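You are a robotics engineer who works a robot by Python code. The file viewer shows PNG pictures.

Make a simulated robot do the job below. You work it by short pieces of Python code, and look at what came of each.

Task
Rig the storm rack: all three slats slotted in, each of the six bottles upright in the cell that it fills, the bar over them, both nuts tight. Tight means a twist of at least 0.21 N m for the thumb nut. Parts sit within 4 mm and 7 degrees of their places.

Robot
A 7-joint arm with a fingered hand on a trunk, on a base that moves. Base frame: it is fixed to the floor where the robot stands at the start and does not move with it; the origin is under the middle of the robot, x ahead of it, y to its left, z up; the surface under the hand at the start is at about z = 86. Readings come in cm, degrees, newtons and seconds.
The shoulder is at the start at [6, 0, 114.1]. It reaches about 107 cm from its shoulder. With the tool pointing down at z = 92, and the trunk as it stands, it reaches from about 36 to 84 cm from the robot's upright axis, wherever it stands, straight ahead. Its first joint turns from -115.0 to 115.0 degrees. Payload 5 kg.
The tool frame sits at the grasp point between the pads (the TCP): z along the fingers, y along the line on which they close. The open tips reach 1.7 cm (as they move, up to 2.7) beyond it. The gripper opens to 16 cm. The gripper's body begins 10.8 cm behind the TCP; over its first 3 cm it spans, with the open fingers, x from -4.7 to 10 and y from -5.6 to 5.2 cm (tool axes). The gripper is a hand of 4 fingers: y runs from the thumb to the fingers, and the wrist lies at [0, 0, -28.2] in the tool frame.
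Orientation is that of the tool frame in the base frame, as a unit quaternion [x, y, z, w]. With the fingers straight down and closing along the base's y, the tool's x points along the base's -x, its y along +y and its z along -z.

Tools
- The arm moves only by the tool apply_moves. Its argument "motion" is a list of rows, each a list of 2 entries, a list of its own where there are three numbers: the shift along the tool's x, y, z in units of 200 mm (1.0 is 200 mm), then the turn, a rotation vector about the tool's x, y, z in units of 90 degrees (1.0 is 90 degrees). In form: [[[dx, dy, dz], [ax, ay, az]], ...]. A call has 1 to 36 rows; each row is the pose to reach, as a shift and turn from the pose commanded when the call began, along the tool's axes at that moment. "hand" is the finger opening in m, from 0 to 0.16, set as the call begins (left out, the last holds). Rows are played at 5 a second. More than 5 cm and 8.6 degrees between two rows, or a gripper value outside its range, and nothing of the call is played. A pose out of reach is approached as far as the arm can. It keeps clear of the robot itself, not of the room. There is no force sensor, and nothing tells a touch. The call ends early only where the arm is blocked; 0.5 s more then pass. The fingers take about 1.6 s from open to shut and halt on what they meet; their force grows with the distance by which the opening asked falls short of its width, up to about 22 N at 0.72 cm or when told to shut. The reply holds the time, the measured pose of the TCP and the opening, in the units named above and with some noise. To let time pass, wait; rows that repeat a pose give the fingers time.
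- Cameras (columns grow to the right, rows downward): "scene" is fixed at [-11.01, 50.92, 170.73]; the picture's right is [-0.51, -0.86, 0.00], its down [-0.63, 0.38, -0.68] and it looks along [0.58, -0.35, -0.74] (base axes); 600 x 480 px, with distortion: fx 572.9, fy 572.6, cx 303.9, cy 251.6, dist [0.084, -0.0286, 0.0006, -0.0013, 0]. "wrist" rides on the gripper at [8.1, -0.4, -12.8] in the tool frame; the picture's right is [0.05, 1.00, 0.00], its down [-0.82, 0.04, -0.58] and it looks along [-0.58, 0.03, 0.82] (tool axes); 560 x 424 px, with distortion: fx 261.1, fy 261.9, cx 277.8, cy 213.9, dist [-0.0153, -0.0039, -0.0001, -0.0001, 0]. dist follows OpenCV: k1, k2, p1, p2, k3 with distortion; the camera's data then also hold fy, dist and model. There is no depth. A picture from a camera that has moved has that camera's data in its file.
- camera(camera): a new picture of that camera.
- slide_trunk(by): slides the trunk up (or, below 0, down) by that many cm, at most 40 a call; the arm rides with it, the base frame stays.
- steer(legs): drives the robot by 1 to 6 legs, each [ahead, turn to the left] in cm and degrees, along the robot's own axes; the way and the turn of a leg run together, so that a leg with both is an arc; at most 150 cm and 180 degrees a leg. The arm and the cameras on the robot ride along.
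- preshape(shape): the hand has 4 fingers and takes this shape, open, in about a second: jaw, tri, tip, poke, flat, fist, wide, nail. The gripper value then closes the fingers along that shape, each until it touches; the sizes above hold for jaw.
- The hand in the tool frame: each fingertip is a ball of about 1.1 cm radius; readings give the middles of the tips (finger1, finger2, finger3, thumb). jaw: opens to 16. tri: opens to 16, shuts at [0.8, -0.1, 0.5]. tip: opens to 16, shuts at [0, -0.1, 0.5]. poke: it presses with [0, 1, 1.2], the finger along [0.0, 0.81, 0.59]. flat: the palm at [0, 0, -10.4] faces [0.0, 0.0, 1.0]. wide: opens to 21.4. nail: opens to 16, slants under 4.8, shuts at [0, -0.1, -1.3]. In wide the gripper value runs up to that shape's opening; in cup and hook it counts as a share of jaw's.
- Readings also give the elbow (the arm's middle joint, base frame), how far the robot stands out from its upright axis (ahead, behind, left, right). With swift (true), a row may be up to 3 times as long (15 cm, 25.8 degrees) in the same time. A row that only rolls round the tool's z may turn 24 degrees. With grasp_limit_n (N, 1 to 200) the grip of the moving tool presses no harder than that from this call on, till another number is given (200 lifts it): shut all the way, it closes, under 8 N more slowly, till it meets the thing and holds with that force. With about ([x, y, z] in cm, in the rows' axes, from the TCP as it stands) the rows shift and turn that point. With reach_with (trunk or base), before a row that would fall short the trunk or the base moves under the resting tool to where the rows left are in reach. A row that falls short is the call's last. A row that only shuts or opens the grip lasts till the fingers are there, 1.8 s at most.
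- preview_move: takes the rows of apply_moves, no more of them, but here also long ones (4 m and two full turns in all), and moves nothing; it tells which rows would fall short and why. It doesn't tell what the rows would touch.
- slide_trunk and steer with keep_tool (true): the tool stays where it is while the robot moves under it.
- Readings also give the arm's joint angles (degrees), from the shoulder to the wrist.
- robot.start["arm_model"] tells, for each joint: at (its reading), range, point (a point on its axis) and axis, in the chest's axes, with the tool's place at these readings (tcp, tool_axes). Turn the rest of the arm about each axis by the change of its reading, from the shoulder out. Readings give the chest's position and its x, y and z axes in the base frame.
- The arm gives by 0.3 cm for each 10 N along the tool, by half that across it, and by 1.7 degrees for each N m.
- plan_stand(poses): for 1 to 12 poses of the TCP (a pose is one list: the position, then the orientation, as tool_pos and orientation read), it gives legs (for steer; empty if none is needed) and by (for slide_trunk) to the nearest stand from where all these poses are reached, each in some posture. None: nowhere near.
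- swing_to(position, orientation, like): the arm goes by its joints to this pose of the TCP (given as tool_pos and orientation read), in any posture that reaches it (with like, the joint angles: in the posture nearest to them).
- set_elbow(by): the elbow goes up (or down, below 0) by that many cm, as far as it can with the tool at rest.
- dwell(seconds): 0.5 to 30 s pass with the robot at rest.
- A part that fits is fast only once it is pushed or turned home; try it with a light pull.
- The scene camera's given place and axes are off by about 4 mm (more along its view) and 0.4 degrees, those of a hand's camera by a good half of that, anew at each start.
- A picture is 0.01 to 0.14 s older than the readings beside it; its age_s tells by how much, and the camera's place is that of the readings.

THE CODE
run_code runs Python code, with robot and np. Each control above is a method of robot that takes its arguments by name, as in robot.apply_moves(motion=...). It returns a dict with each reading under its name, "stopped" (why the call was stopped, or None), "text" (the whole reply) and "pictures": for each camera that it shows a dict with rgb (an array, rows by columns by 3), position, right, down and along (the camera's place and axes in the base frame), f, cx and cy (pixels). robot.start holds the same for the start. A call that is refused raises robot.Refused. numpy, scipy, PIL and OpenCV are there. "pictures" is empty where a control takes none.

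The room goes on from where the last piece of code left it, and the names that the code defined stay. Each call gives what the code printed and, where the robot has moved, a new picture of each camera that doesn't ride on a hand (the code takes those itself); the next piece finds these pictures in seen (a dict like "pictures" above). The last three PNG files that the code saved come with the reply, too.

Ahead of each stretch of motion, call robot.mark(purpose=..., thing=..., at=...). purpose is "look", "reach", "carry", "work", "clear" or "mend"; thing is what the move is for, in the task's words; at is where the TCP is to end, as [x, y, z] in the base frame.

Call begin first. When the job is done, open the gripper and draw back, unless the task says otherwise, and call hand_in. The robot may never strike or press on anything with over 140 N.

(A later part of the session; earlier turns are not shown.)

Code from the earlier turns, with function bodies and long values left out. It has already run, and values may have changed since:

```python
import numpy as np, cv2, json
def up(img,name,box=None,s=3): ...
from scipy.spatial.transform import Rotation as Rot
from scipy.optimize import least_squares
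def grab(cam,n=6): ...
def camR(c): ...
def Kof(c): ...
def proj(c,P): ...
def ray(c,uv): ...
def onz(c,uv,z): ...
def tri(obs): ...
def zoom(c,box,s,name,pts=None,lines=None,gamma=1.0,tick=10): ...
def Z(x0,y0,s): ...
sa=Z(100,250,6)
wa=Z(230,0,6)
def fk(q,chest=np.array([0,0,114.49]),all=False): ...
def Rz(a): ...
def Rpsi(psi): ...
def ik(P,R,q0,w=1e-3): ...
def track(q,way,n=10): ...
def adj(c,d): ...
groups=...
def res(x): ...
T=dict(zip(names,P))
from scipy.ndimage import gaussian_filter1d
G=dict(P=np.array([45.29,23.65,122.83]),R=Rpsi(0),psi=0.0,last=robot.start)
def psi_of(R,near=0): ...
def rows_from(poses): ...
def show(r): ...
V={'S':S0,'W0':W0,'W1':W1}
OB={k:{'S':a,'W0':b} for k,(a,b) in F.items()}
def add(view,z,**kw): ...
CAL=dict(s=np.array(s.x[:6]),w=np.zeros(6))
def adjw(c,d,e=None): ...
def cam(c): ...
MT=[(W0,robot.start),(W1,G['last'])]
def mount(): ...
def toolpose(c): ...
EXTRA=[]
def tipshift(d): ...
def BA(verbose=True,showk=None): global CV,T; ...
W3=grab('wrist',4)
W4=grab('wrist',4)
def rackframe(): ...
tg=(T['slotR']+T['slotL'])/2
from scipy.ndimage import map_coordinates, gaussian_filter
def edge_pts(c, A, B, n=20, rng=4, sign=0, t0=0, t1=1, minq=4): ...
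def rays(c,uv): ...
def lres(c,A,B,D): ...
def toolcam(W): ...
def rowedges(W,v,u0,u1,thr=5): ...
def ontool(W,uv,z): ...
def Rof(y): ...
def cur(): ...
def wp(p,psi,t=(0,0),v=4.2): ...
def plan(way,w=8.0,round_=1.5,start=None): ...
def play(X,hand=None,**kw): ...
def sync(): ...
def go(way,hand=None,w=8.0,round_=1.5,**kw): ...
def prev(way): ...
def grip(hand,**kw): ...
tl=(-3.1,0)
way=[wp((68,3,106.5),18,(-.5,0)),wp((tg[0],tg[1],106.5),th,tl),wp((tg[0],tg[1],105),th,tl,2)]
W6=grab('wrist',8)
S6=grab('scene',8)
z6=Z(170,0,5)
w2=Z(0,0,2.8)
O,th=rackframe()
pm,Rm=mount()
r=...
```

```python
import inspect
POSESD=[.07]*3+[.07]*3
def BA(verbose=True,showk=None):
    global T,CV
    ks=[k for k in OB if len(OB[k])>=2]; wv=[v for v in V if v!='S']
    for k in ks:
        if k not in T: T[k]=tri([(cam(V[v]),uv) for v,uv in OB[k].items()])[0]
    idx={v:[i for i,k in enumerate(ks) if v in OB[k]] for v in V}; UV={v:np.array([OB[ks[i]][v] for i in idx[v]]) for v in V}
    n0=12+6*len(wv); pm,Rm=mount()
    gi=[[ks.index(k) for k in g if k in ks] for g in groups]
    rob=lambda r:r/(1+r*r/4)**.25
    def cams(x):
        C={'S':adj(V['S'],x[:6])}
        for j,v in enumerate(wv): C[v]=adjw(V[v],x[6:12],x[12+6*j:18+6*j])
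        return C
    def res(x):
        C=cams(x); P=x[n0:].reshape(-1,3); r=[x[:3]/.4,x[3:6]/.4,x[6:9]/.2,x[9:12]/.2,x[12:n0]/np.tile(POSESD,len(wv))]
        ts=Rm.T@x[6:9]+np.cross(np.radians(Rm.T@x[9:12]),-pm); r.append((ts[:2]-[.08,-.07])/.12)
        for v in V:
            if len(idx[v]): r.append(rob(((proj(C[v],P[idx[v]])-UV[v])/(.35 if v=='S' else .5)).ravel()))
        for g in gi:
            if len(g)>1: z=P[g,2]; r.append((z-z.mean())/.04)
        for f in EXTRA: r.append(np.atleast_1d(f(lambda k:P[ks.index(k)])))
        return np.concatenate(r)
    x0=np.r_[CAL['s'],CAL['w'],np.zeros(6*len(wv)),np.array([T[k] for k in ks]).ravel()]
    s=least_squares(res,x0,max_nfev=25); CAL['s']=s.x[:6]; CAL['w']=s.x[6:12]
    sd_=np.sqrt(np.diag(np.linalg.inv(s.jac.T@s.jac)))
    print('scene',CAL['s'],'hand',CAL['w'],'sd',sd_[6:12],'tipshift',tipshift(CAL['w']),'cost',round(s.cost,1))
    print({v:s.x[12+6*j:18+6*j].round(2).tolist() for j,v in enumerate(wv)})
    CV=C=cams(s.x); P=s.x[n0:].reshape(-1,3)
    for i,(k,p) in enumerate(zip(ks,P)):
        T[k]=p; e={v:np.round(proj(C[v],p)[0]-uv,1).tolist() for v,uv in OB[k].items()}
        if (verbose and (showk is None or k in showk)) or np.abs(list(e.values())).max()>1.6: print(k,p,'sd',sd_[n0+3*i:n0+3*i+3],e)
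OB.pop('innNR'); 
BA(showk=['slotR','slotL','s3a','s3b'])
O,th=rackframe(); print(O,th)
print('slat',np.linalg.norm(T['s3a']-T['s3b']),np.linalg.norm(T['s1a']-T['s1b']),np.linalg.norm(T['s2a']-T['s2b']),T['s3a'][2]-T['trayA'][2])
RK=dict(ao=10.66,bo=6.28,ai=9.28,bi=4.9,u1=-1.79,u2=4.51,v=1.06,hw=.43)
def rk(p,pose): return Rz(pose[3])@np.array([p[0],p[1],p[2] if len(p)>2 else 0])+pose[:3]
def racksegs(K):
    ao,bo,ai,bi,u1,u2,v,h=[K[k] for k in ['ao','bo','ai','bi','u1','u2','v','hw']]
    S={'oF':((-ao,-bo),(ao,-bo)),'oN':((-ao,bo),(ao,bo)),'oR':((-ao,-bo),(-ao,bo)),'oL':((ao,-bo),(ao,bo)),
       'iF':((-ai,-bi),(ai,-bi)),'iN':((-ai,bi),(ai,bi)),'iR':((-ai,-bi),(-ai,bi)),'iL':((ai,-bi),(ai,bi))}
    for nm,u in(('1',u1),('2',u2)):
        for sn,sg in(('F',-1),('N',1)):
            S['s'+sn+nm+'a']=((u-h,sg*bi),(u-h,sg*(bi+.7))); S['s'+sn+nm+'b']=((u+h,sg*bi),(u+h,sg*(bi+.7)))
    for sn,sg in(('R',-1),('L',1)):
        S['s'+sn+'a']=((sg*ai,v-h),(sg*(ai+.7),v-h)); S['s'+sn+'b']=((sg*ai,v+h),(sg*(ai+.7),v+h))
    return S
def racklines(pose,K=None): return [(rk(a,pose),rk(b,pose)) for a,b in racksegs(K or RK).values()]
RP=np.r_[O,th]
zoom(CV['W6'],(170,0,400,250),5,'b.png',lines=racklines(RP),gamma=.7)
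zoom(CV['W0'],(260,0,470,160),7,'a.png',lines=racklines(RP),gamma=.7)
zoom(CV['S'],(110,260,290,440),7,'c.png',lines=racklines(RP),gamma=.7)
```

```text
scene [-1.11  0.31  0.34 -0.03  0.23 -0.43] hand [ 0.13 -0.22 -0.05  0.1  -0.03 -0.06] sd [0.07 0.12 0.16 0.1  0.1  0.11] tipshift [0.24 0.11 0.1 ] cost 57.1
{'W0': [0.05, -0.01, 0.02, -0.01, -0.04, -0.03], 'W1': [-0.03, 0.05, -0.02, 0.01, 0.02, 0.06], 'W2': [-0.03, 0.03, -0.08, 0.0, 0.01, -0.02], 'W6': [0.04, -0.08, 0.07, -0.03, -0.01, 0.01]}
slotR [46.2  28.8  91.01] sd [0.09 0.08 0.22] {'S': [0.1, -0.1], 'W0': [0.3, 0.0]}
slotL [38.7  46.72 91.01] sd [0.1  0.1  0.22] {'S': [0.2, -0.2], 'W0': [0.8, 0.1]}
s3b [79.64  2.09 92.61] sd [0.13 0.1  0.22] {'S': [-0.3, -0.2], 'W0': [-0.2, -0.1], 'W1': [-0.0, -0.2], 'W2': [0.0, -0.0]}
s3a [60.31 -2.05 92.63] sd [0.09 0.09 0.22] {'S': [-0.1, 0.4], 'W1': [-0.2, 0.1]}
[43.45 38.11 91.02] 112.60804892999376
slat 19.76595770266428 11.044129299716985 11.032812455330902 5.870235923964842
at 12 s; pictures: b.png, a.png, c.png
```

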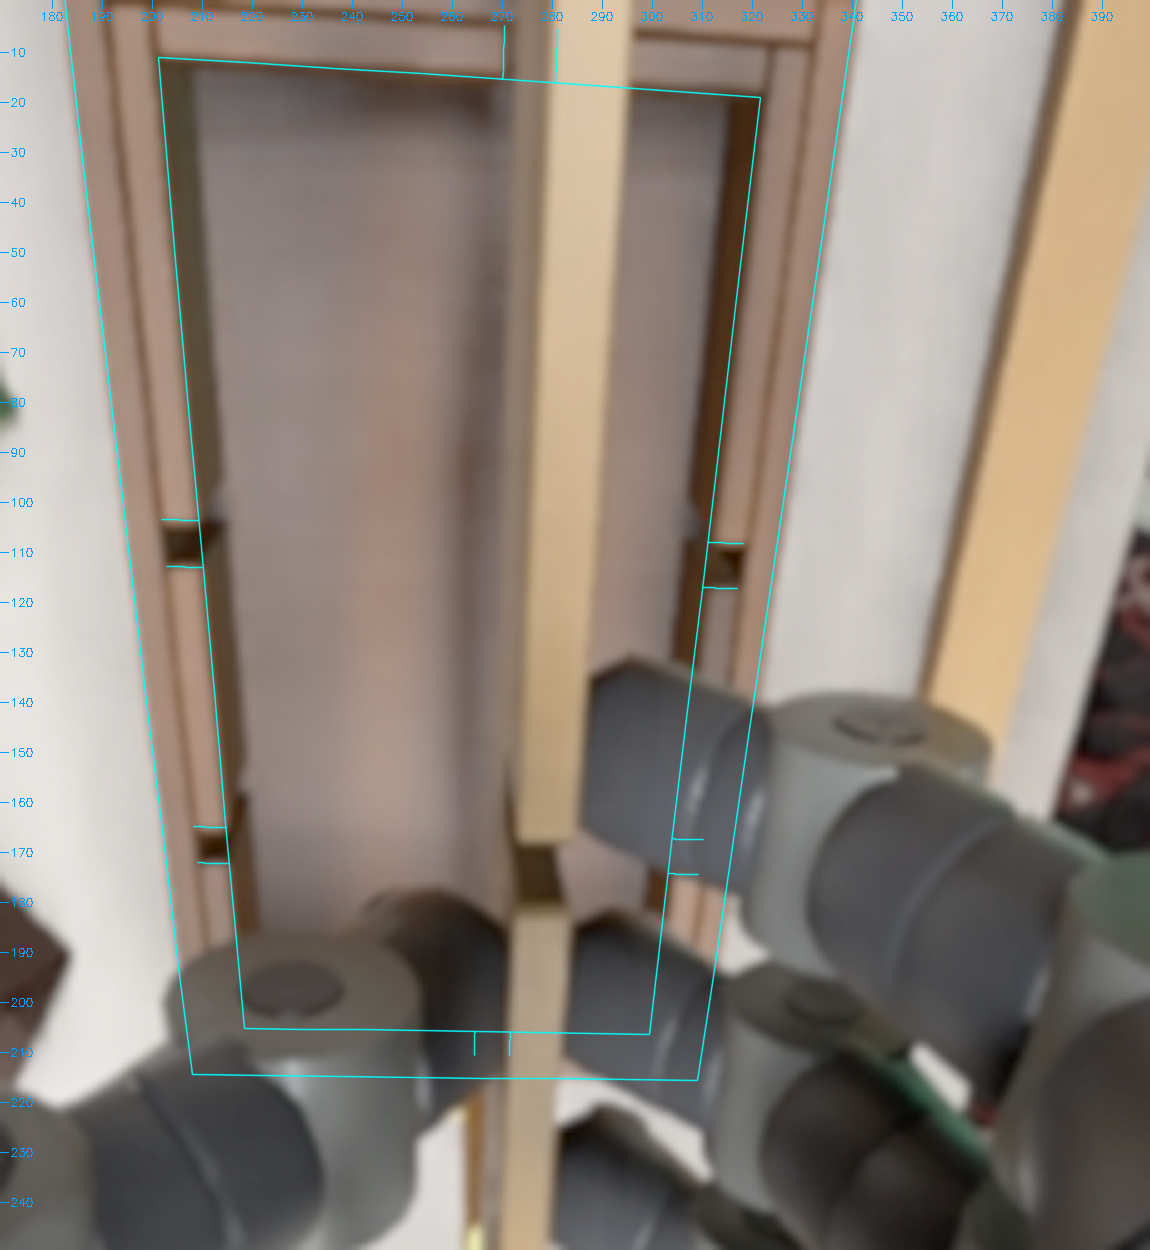

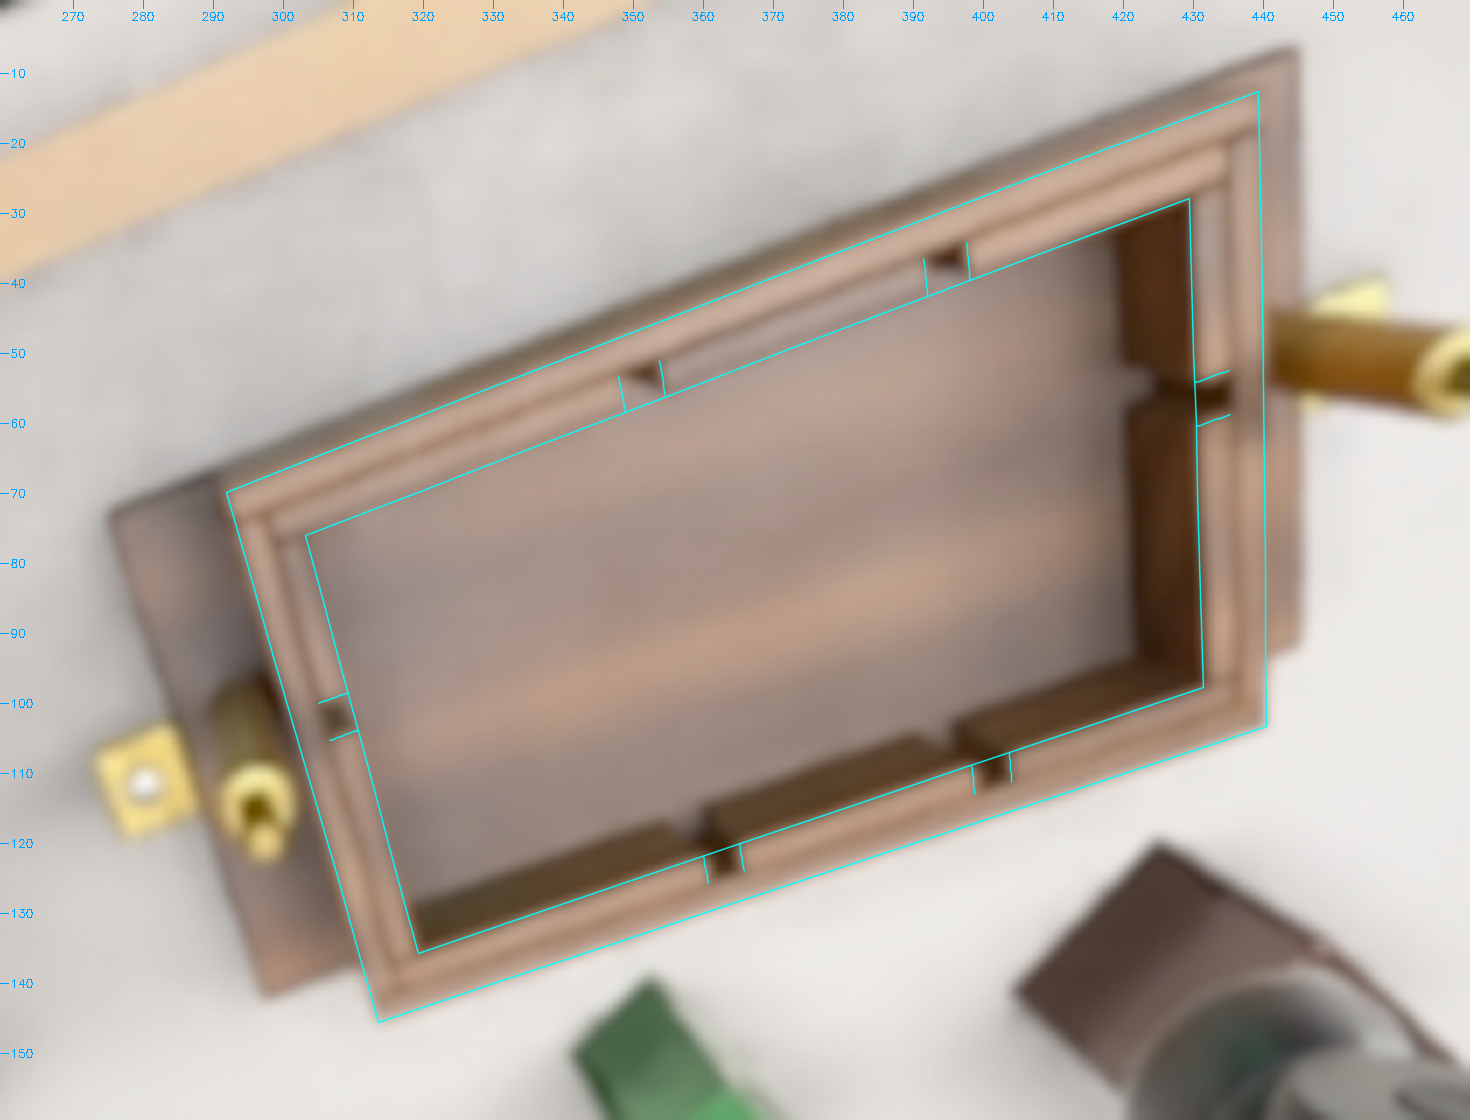

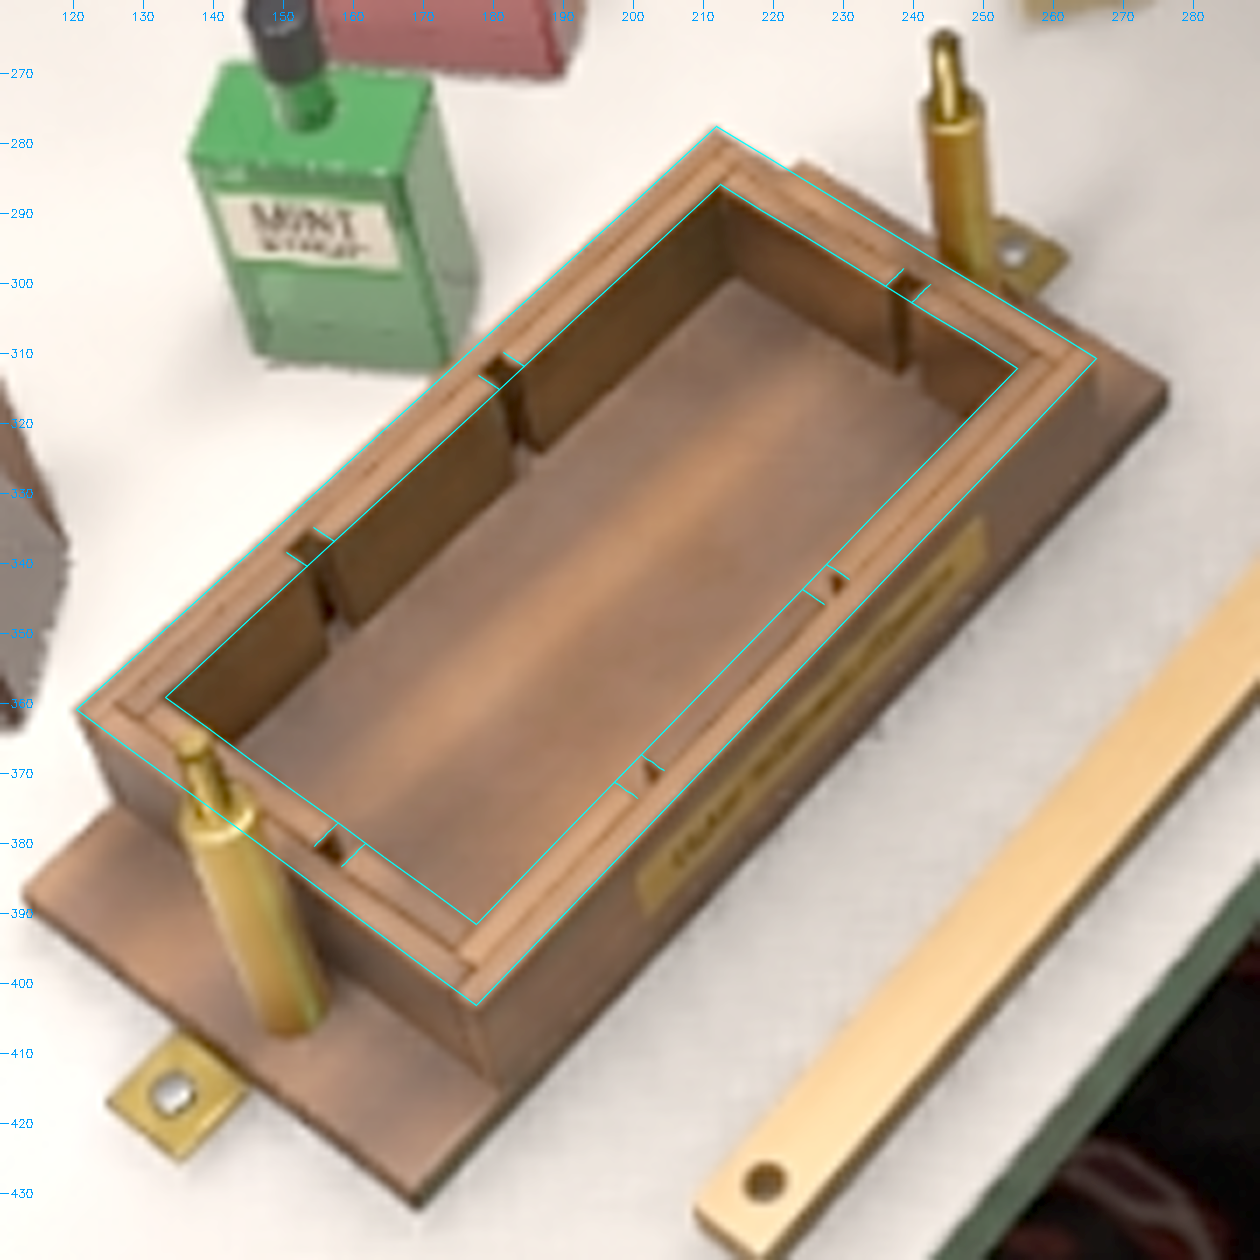

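```python
def coledges(W,p0,p1,thr=4):
    n=int(np.hypot(*(np.array(p1)-p0))*2); t=np.linspace(0,1,n)[:,None]; uv=np.array(p0)*(1-t)+np.array(p1)*t
    pr=np.mean([[map_coordinates(W['rgb'][...,k].astype(float),[uv[:,1],uv[:,0]+o],order=1) for k in range(3)] for o in(-1.5,0,1.5)],0)
    gr=gaussian_filter1d(pr,1.4,axis=1,order=1)*2; g=np.linalg.norm(gr,axis=0)/1.73; out=[]
    for i in range(1,n-1):
        if g[i]>thr and g[i]>=g[i-1] and g[i]>g[i+1]:
            o=.5*(g[i-1]-g[i+1])/(g[i-1]-2*g[i]+g[i+1]); out.append(((uv[i]+o*(uv[1]-uv[0])).round(2).tolist(),int(np.sign(gr[:,i].mean())*g[i])))
    return out
print(coledges(W3,(275.7,155),(268,315)))
print(coledges(W4,(277.7,155),(269.7,315)))
print(coledges(W6,(279.7,155),(270.5,315)))
zoom(W6,(240,150,320,320),8,'a.png',gamma=.7)
zoom(S6,(120,230,270,380),8,'b.png',gamma=.7)
```

```text
[([275.36, 162.07], -13), ([275.14, 166.65], -20), ([274.4, 182.01], -4), ([273.2, 207.02], 8), ([272.75, 216.39], -12), ([271.19, 248.66], 10), ([270.86, 255.52], -17), ([270.4, 265.18], -7), ([269.54, 283.0], 14), ([268.29, 309.03], 16)]
[([277.34, 162.2], -16), ([277.12, 166.66], -17), ([276.32, 182.65], -4), ([275.2, 204.92], 10), ([274.67, 215.62], -9), ([273.13, 246.48], 10), ([272.65, 255.95], -18), ([272.25, 263.94], -6), ([271.3, 282.9], 12), ([269.96, 309.7], 16)]
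[([278.95, 168.04], -30), ([278.12, 182.53], 20), ([273.84, 256.83], -40), ([273.39, 264.76], 29), ([270.79, 309.9], 16)]
at 12 s; pictures: a.png, b.png
```

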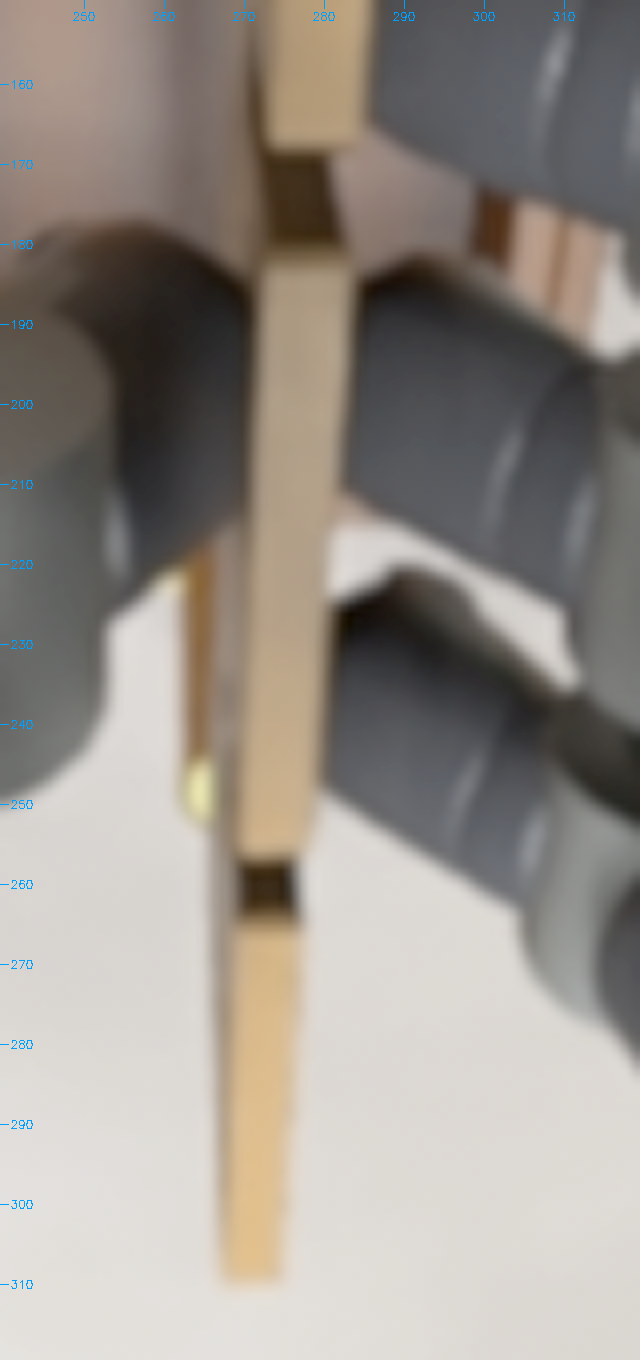

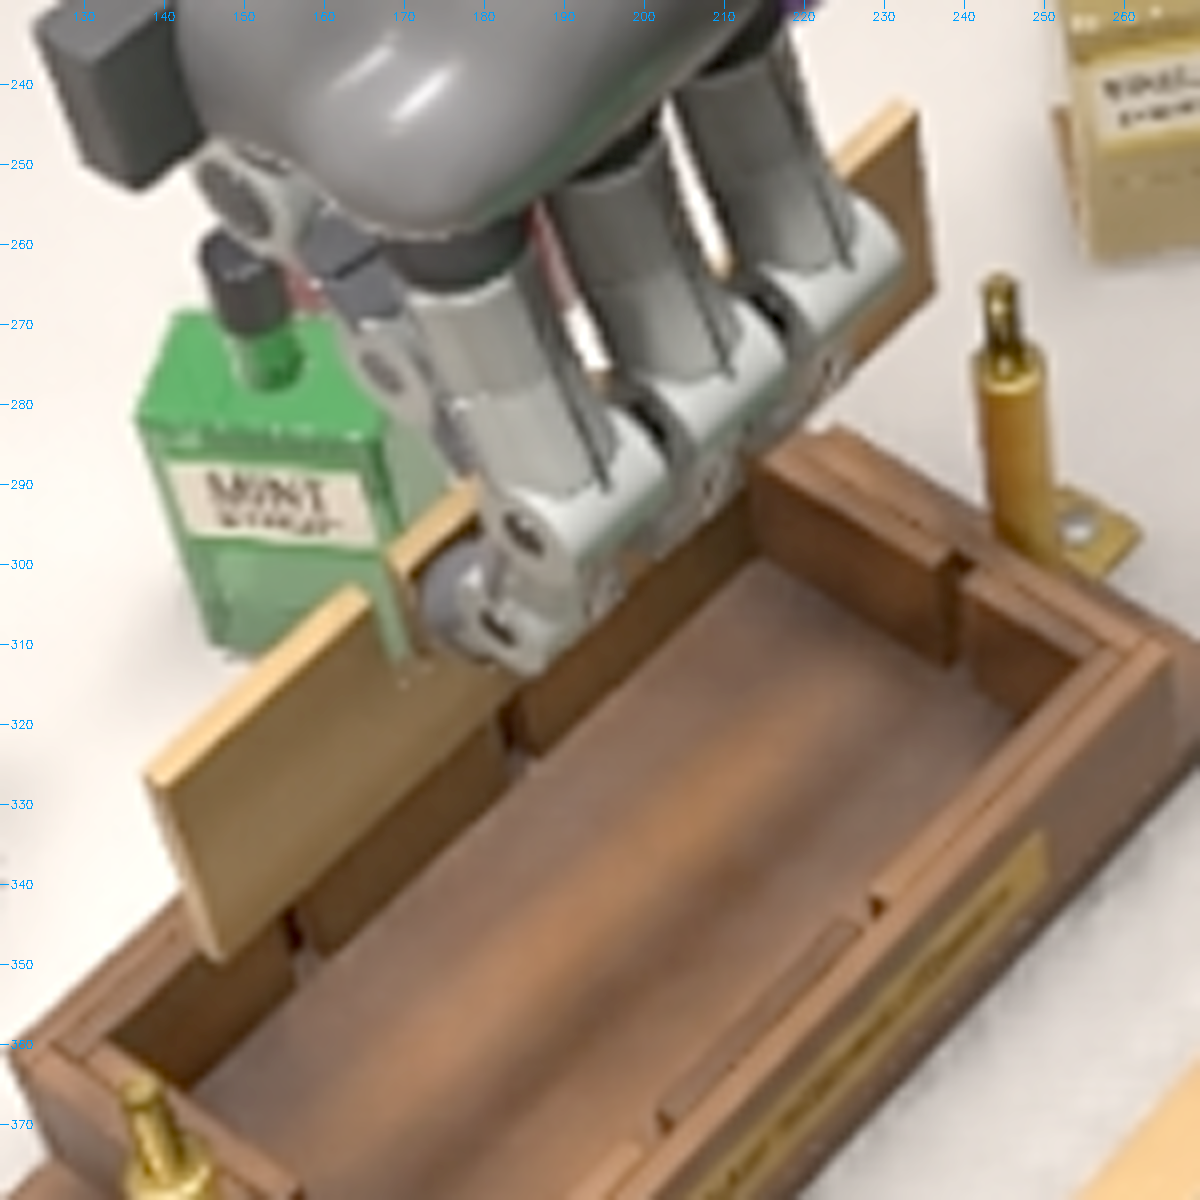

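```python
def body(x):
    # x: u,v,z (rack frame, top centre), yaw,pitch,roll -> function local->base
    Rr=Rz(RP[3]); Rl=Rr@Rot.from_euler('ZYX',x[3:6],degrees=True).as_matrix(); t=Rr@np.array(x[:3])+RP[:3]
    return (lambda p:np.array(p,float)@Rl.T+t),Rl,t
def fitbody(x0,pts,lns,prior=None):
    D=[rays(c,uv) for c,A,B,uv,w in lns]
    def res(x):
        f,_,_=body(x); r=[(proj(c,f(p))[0]-uv)/w for c,p,uv,w in pts]
        r+=[lres(c,f(A),f(B),d)/w for (c,A,B,uv,w),d in zip(lns,D)]
        if prior is not None: r.append(prior(x))
        return np.concatenate(r)
    s=least_squares(res,x0,loss='soft_l1'); sd_=np.sqrt(np.diag(np.linalg.inv(s.jac.T@s.jac)))
    print('fit',s.x,'sd',sd_,'res',s.fun.round(1)); return s.x
L3,H=9.88,5.9
z8=Z(120,230,8); c6=CV['W6']; cS=cam(S6)
pts=[(c6,(-1.8,0,0),(278.5,175.3),.4),(c6,(4.5,0,0),(273.6,260.8),.4),(c6,(L3,0,0),(270.8,309.9),.5),
     (cS,(L3,0,0),z8(156,781),.5),(cS,(-L3,0,0),z8(909,105),.5),(cS,(L3,.3,-H),z8(222,964),.5),(cS,(-L3,.3,-H),z8(938,291),.5)]
lns=[(c6,(-L3,-.3,0),(L3,-.3,0),[(279.15,30),(277.44,70),(276.13,100),(275.21,120)],.4),
     (c6,(-L3,.3,0),(L3,.3,0),[(294.02,30),(290.96,70),(289.04,100),(287.49,120)],.4),
     (c6,(-L3,-.3,-H),(L3,-.3,-H),[(272.37,30),(270.66,70),(269.74,100),(266.24,230)],.5)]
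xs=fitbody([0,1,14,0,0,0],pts,lns)
f,Rl,tl_=body(xs)
def inrack(P): return (np.array(P)-RP[:3])@Rz(RP[3])
print('bottom ends',inrack(f([(-L3,0,-H),(L3,0,-H)])))
Pc,Rc=G['P'],G['R']
print('slat in commanded tool frame',Rc.T@(tl_-Pc))
Pt,Rt=toolpose(W6); print('tool',inrack(Pt),inrack(G['last']['tool_pos']),inrack(Pc))
```

```text
fit [-0.23  0.91 14.23  0.23  0.25 -0.58] sd [0.03 0.01 0.05 0.09 0.3  0.22] res [-0.2 -0.5 -0.   0.5  0.1  0.  -0.8 -0.  -0.4 -0.7  2.2  2.6  1.2  2.9 -0.6 -0.7 -0.6 -0.5  0.5  1.1  0.8  1.1 -0.8  0.   0.1 -0.7]
bottom ends [[-10.14   0.81   8.38]
 [  9.62   0.89   8.29]]
slat in commanded tool frame [ 0.01  0.14 -0.25]
tool [ 0.18  0.82 13.74] [-0.02  0.89 13.73] [-0.22  0.79 13.98]
at 12 s; pictures: none, as the robot has not moved
```

```python
def decomp(P,R,near):
    def f(a): return Rot.from_matrix(Rof(np.r_[0,0,0,a]).T@R).as_rotvec()
    a=least_squares(f,[near,0,0]).x; return np.r_[P,a]
def servo(xnow,xwant,v=2.5,base=None):
    _,R1,t1=body(xnow); _,R2,t2=body(xwant); D=R2@R1.T
    b=cur() if base is None else base
    y=decomp(D@(b[:3]-t1)+t2,D@Rof(b),b[3]); return np.r_[y,v]
xs[4]*=.3
y1=servo(xs,[0,1.06,10,0,0,0],3); y2=servo(xs,[0,1.06,6.5,0,0,0],1.5); print(cur(),y2)
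r=go([y1,y2])
W7=grab('wrist',8); S7=grab('scene',8)
zoom(cam(W7),(150,0,420,270),5,'a.png',lines=racklines(RP),gamma=.7)
zoom(S7,(120,250,280,410),8,'b.png',gamma=.7)
```

```text
[ 42.81  37.6  105.   112.67  -3.1    0.  ] [ 42.58  37.76  97.26 112.44  -3.68  -0.07   1.5 ]
t 13.8 rows 6 stopped None pos [42.6  38.04 96.96] err [ 0.02  0.28 -0.31] rot err(tool) [ 0.23  0.24 -0.14] w 0.08 q [-25.0, 29.7, 26.0, 102.0, -31.2, 64.3, -163.2]
at 14 s; pictures: scene, a.png, b.png
```

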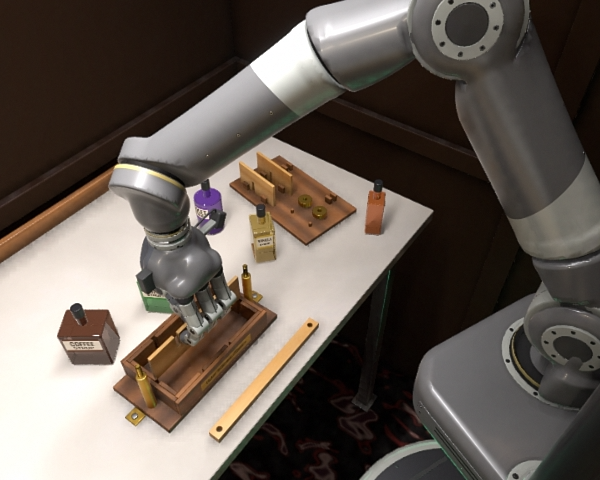

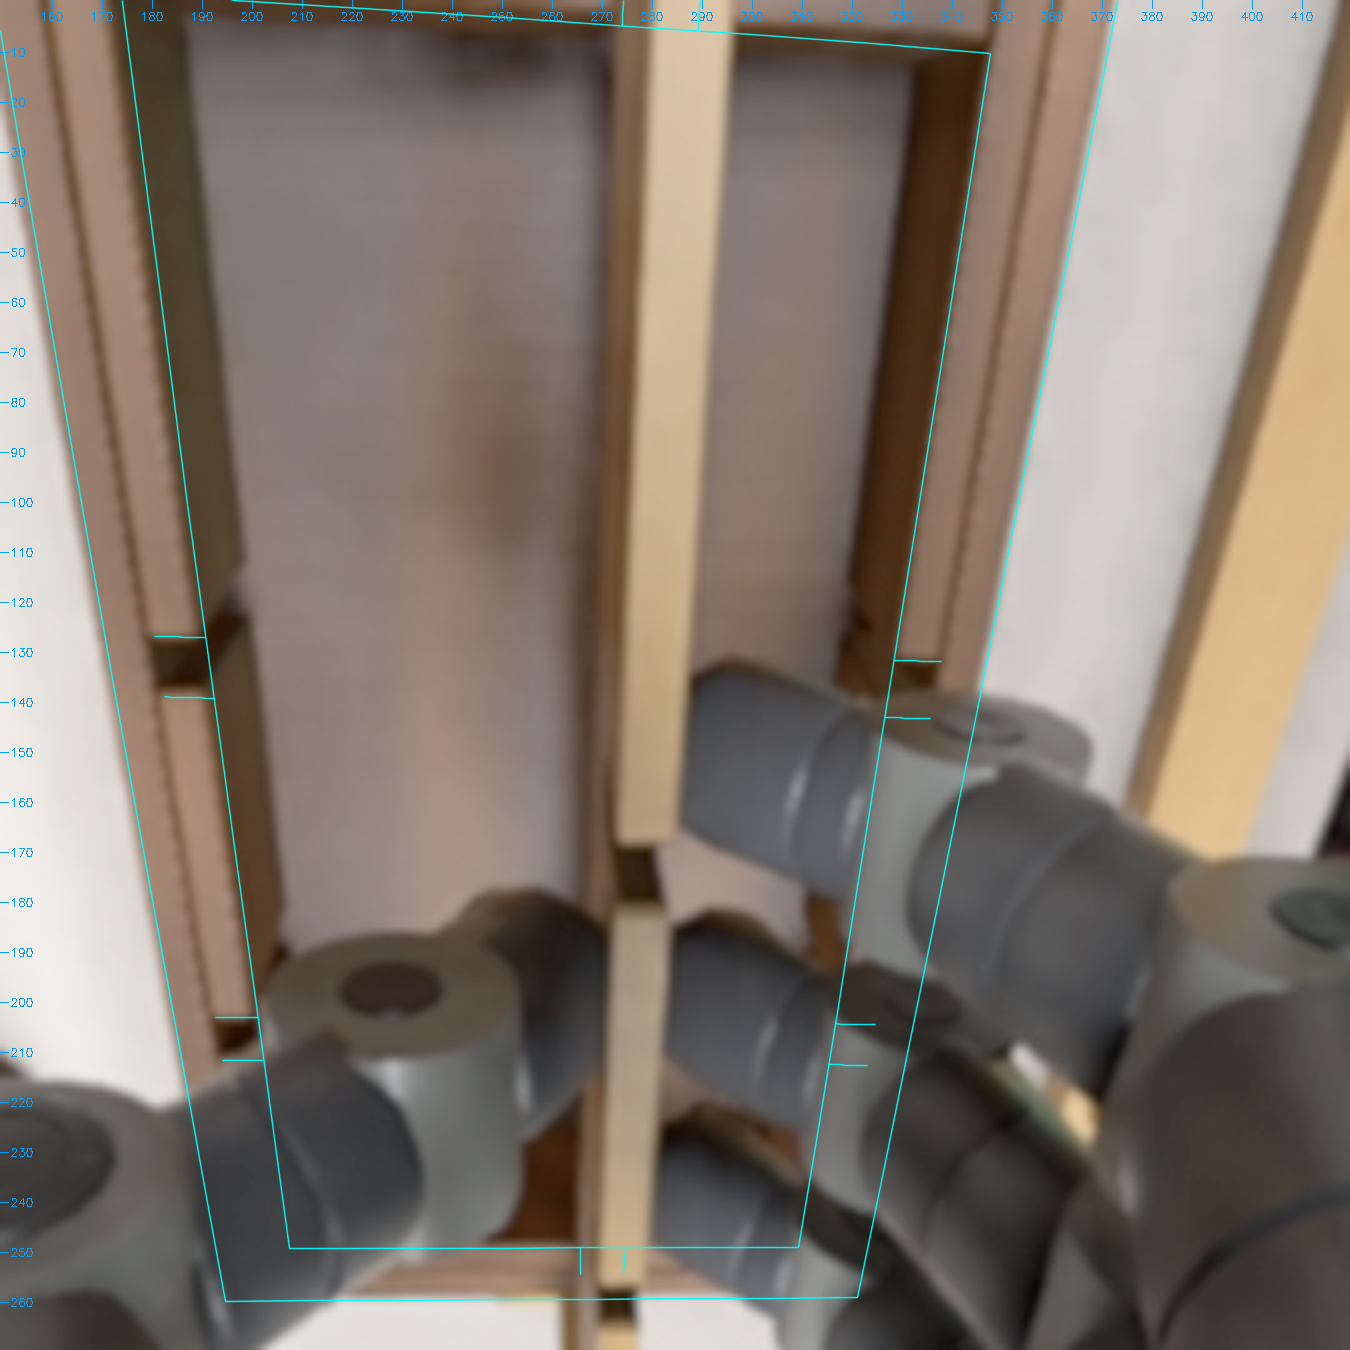

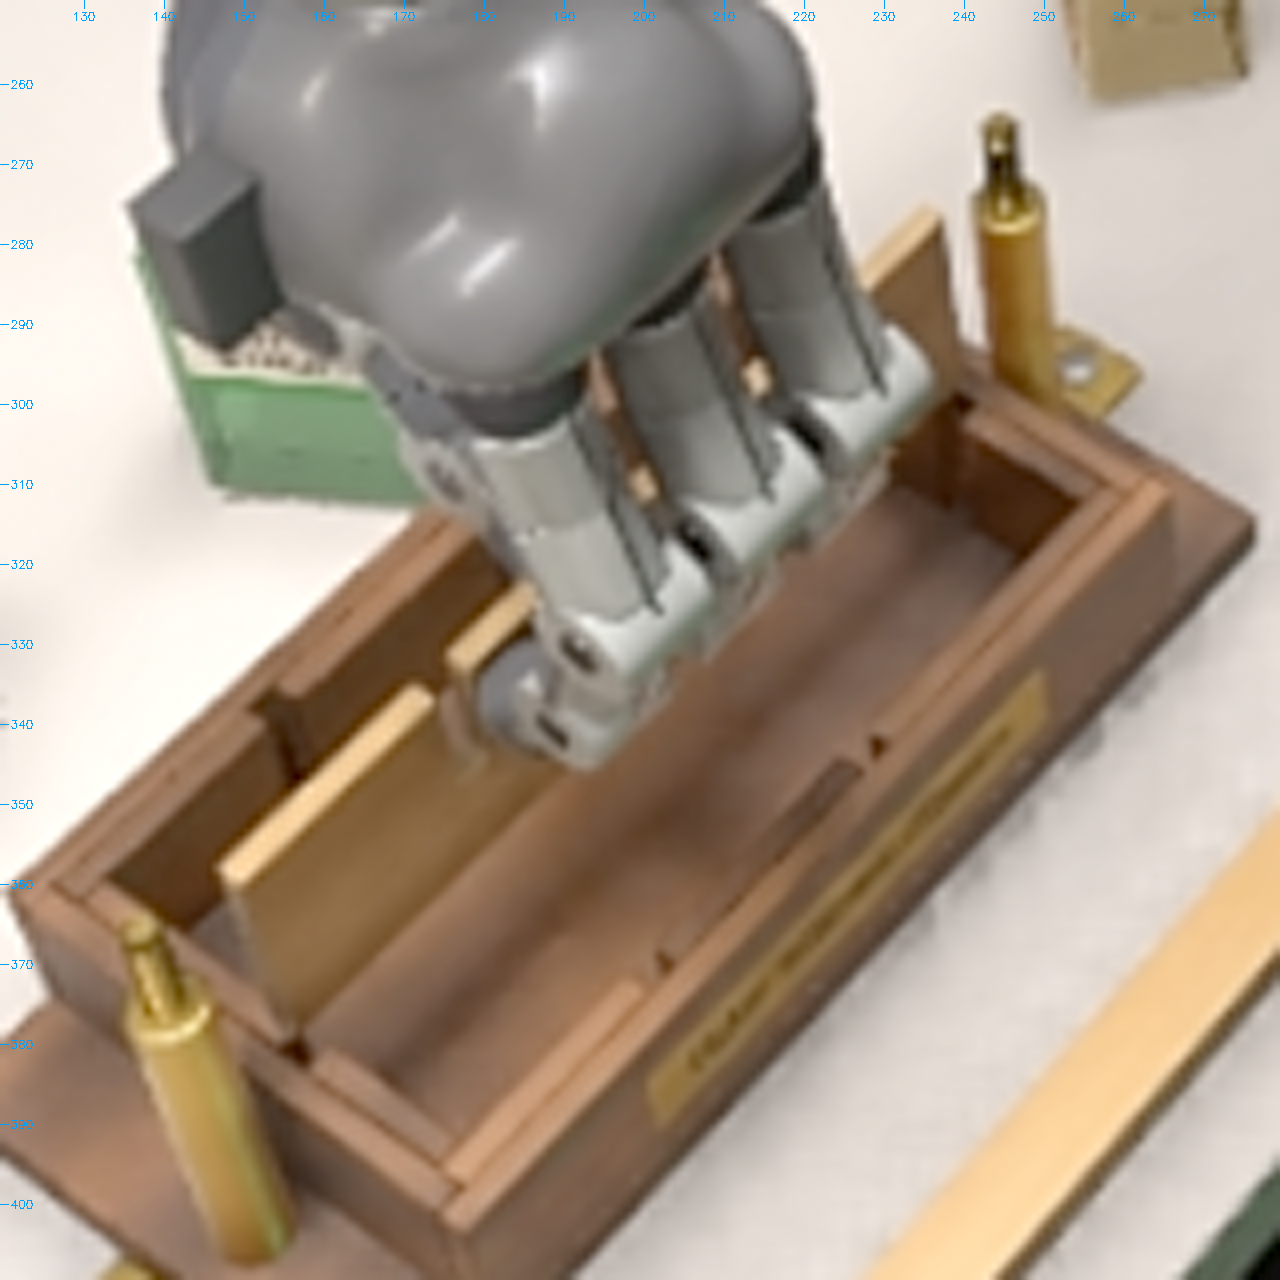

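```python
def camfit(c,use,rng=3,verbose=True):
    # use: {segment:(t0,t1,n)}; refines the camera against the rack's rim, rack sizes being loosely free
    keys=['ao','bo','ai','bi','hw']; S=racksegs(RK); D={}
    for k,(t0,t1,n) in use.items():
        A,B=S[k.rstrip('_')]; uv=edge_pts(c,rk(A,RP),rk(B,RP),n,rng if k[0]!='s' else 2.5,0,t0,t1,3)
        if len(uv): D[k]=uv
    def res(x):
        cc=adj(c,x[:6]); K=dict(RK)
        for k,d in zip(keys,x[6:]): K[k]+=d
        S=racksegs(K); r=[x[:3]/.15,x[3:6]/.1,x[6:]/.05]
        for k,uv in D.items():
            A,B=S[k.rstrip('_')]; r.append(lres(cc,rk(A,RP),rk(B,RP),rays(cc,uv))/.5)
        return np.concatenate(r)
    s=least_squares(res,np.zeros(11),loss='soft_l1'); i=11
    if verbose:
        print('camfit',s.x)
        for k,uv in D.items(): print('  ',k,(s.fun[i:i+len(uv)]*.5).round(1)); i+=len(uv)
    return adj(c,s.x[:6])
RK['hw']=.39
c7=camfit(cam(W7),{'oF':(.15,.7,8),'oN':(.15,.4,6),'iF':(.05,.35,5),'iF_':(.47,.68,4),'iN':(.05,.36,6),'sF1a':(.3,.7,3),'sF1b':(.3,.7,3),'sN1a':(.3,.7,3),'sF2a':(.3,.7,2),'oL':(.3,.4,3)})
for v in [30,70,100,120,230]: print(v,[(float(u),g) for u,g in rowedges(W7,v,262,302,3)])
print(coledges(W7,(279.7,155),(270.5,315)))
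```

```text
camfit [-0.08  0.02 -0.03  0.03  0.04 -0.09 -0.03  0.03  0.    0.07 -0.01]
   oF [ 0.2  0.1  0.1  0.   0.1  0.  -0.1 -0. ]
   oN [-0.1  0.   0.1  0.  -0.   0.1]
   iF [ 0.1  0.1  0.1  0.  -0.1]
   iF_ [-0.  -0.  -0.1 -0.2]
   iN [ 0.   0.  -0.1 -0.1 -0.2 -0.2]
   sF1a [-0.1 -0.1 -0.1]
   sF1b [ 0.   0.  -0.1]
   sN1a [-0.1 -0.1 -0.1]
   sF2a [-0.  -0.1]
   oL [-0.2 -0.1 -0. ]
30 [(268.17, -8), (272.39, 6), (279.02, 34), (294.02, -29)]
70 [(267.85, -7), (271.11, 4), (277.16, 37), (290.97, -23)]
100 [(264.64, -4), (270.3, 4), (275.86, 34), (289.14, -23)]
120 [(263.9, -7), (269.55, 5), (274.92, 31), (287.77, -25)]
230 [(265.8, 15), (270.58, 22), (280.44, -33), (299.65, 5)]
[([278.94, 168.28], -31), ([278.22, 180.71], 19), ([273.84, 256.84], -40), ([273.39, 264.71], 30), ([270.79, 310.01], -33), ([270.56, 313.94], 5)]
at 14 s; pictures: none, as the robot has not moved
```

```python
z8=Z(120,250,8); cS=cam(S7)
pts=[(c7,(-1.8,0,0),(278.5,175.3),.4),(c7,(4.5,0,0),(273.6,260.8),.4),(c7,(L3,0,0),(270.8,309.95),.5),
     (cS,(L3,0,0),z8(229,877),.5),(cS,(-L3,0,0),z8(932,208),.5)]
lns=[(c7,(-L3,-.29,0),(L3,-.29,0),[(279.02,30),(277.16,70),(275.86,100),(274.92,120),(270.58,230)],.4),
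     (c7,(-L3,.29,0),(L3,.29,0),[(294.02,30),(290.97,70),(289.14,100),(287.77,120),(280.44,230)],.4),
     (c7,(-L3,-.29,-H),(L3,-.29,-H),[(272.39,30),(271.0,70),(270.1,100),(269.5,120),(265.8,230)],.5)]
xs=fitbody([0,1,6.5,0,0,0],pts,lns,prior=lambda x:[x[4]/.3])
f,Rl,tl_=body(xs); print('bottom ends',inrack(f([(-L3,0,-H),(L3,0,-H)])))
def boxlines(f,a,b,h):
    C=[(-a,-b),(a,-b),(a,b),(-a,b)]; ln=[]
    for i in range(4):
        p,q=C[i],C[(i+1)%4]; ln+=[(f((*p,0)),f((*q,0))),(f((*p,-h)),f((*q,-h))),(f((*p,0)),f((*p,-h)))]
    return ln
zoom(cS,(135,345,185,395),20,'a.png',lines=boxlines(f,L3,.3,H)+racklines(RP),gamma=.7,tick=5)
zoom(cS,(215,265,265,315),20,'b.png',lines=boxlines(f,L3,.3,H)+racklines(RP),gamma=.7,tick=5)
```

```text
fit [ 0.03  0.94  6.34  0.07  0.17 -0.08] sd [0.03 0.01 0.05 0.08 0.23 0.18] res [-0.3 -0.2 -0.   0.6  0.2  0.   0.4  0.1  0.7  0.5 -0.1  0.3  0.3  0.6 -0.1 -0.3  0.3 -0.2 -0.2 -0.9 -0.3 -0.  -0.1 -0.1  0.7  0.6]
bottom ends [[-9.87  0.92  0.47]
 [ 9.89  0.94  0.41]]
at 14 s; pictures: a.png, b.png
```

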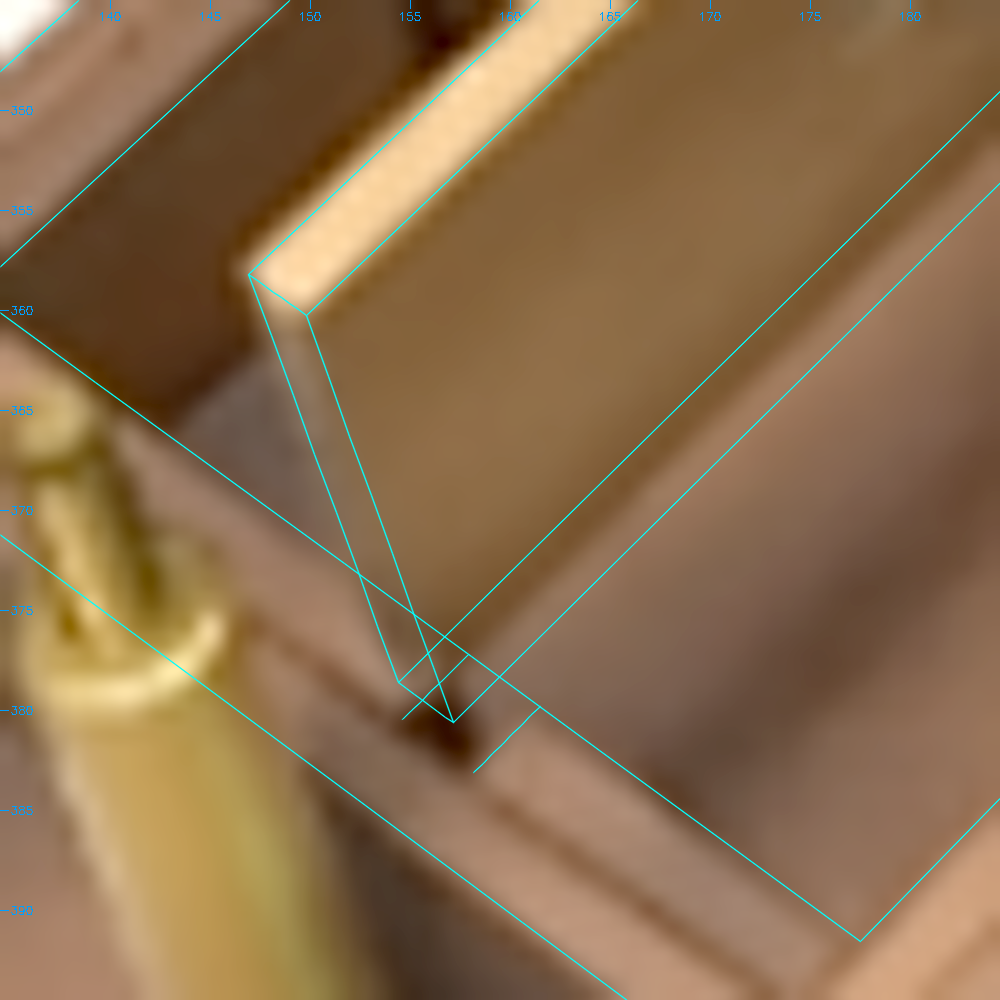

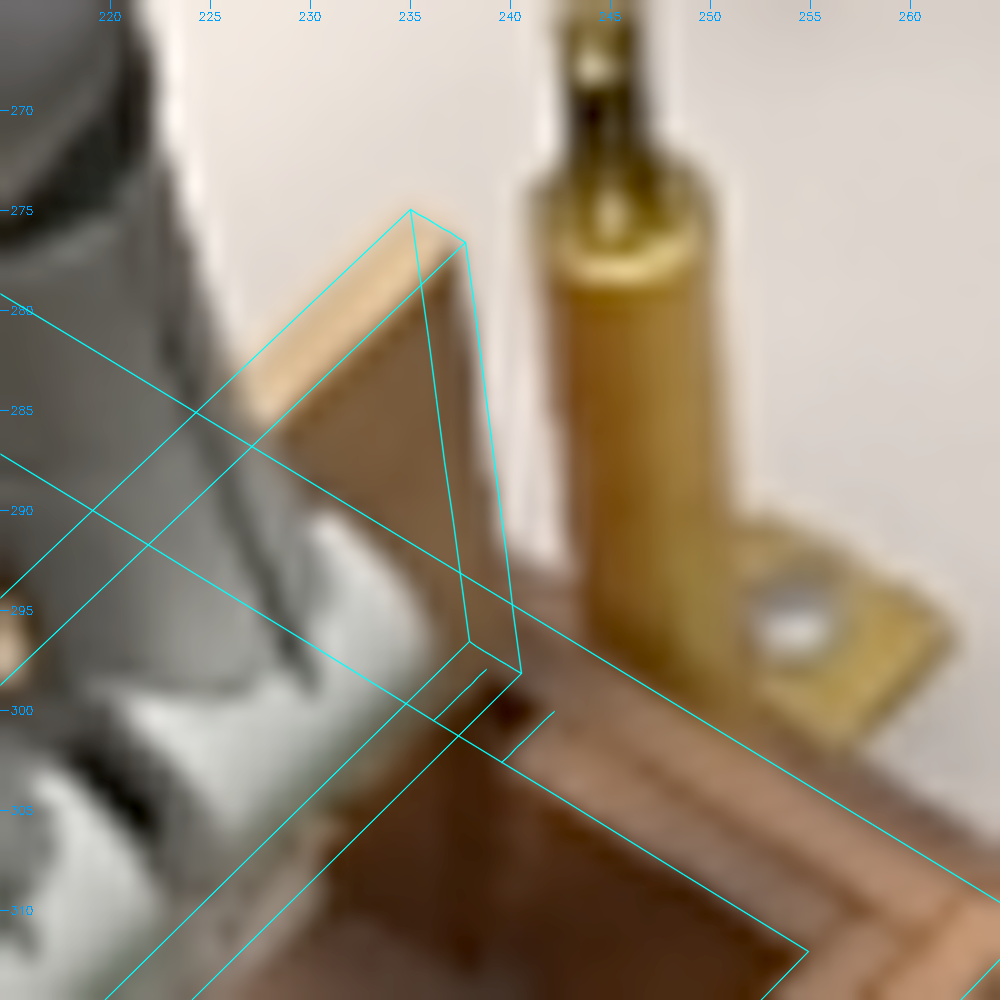

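```python
xs[4]=0
b0=cur(); xs0=xs.copy()
y1=servo(xs0,[0,1.06,6.15,0,0,0],.35,b0); y2=servo(xs0,[0,1.06,5.1,0,0,0],.45,b0)
r=go([y1,y2],round_=.8)
W8=grab('wrist',6); S8=grab('scene',8)
print(coledges(W8,(279.7,155),(270.5,315)))
for v in [30,70,120,230]: print(v,[(float(u),g) for u,g in rowedges(W8,v,262,302,3)])
zoom(S8,(120,250,280,410),8,'b.png',gamma=.7)
```

```text
t 15.0 rows 4 stopped None pos [42.36 37.98 95.94] err [-0.12  0.3  -0.09] rot err(tool) [ 0.49  0.36 -0.19] w 0.08 q [-25.2, 30.5, 25.8, 102.7, -31.3, 62.5, -162.2]
[([278.88, 169.28], -29), ([278.09, 182.96], 19), ([273.86, 256.57], -38), ([273.46, 263.53], 28), ([270.82, 309.37], -34), ([270.59, 313.42], 23)]
30 [(268.92, -6), (272.71, 4), (278.63, 31), (293.75, -28)]
70 [(268.1, -6), (271.54, 3), (276.94, 33), (290.93, -23)]
120 [(264.08, -7), (269.74, 3), (274.77, 31), (287.72, -25)]
230 [(266.1, 12), (270.52, 21), (280.43, -31), (299.65, 5)]
at 15 s; pictures: scene, b.png
```

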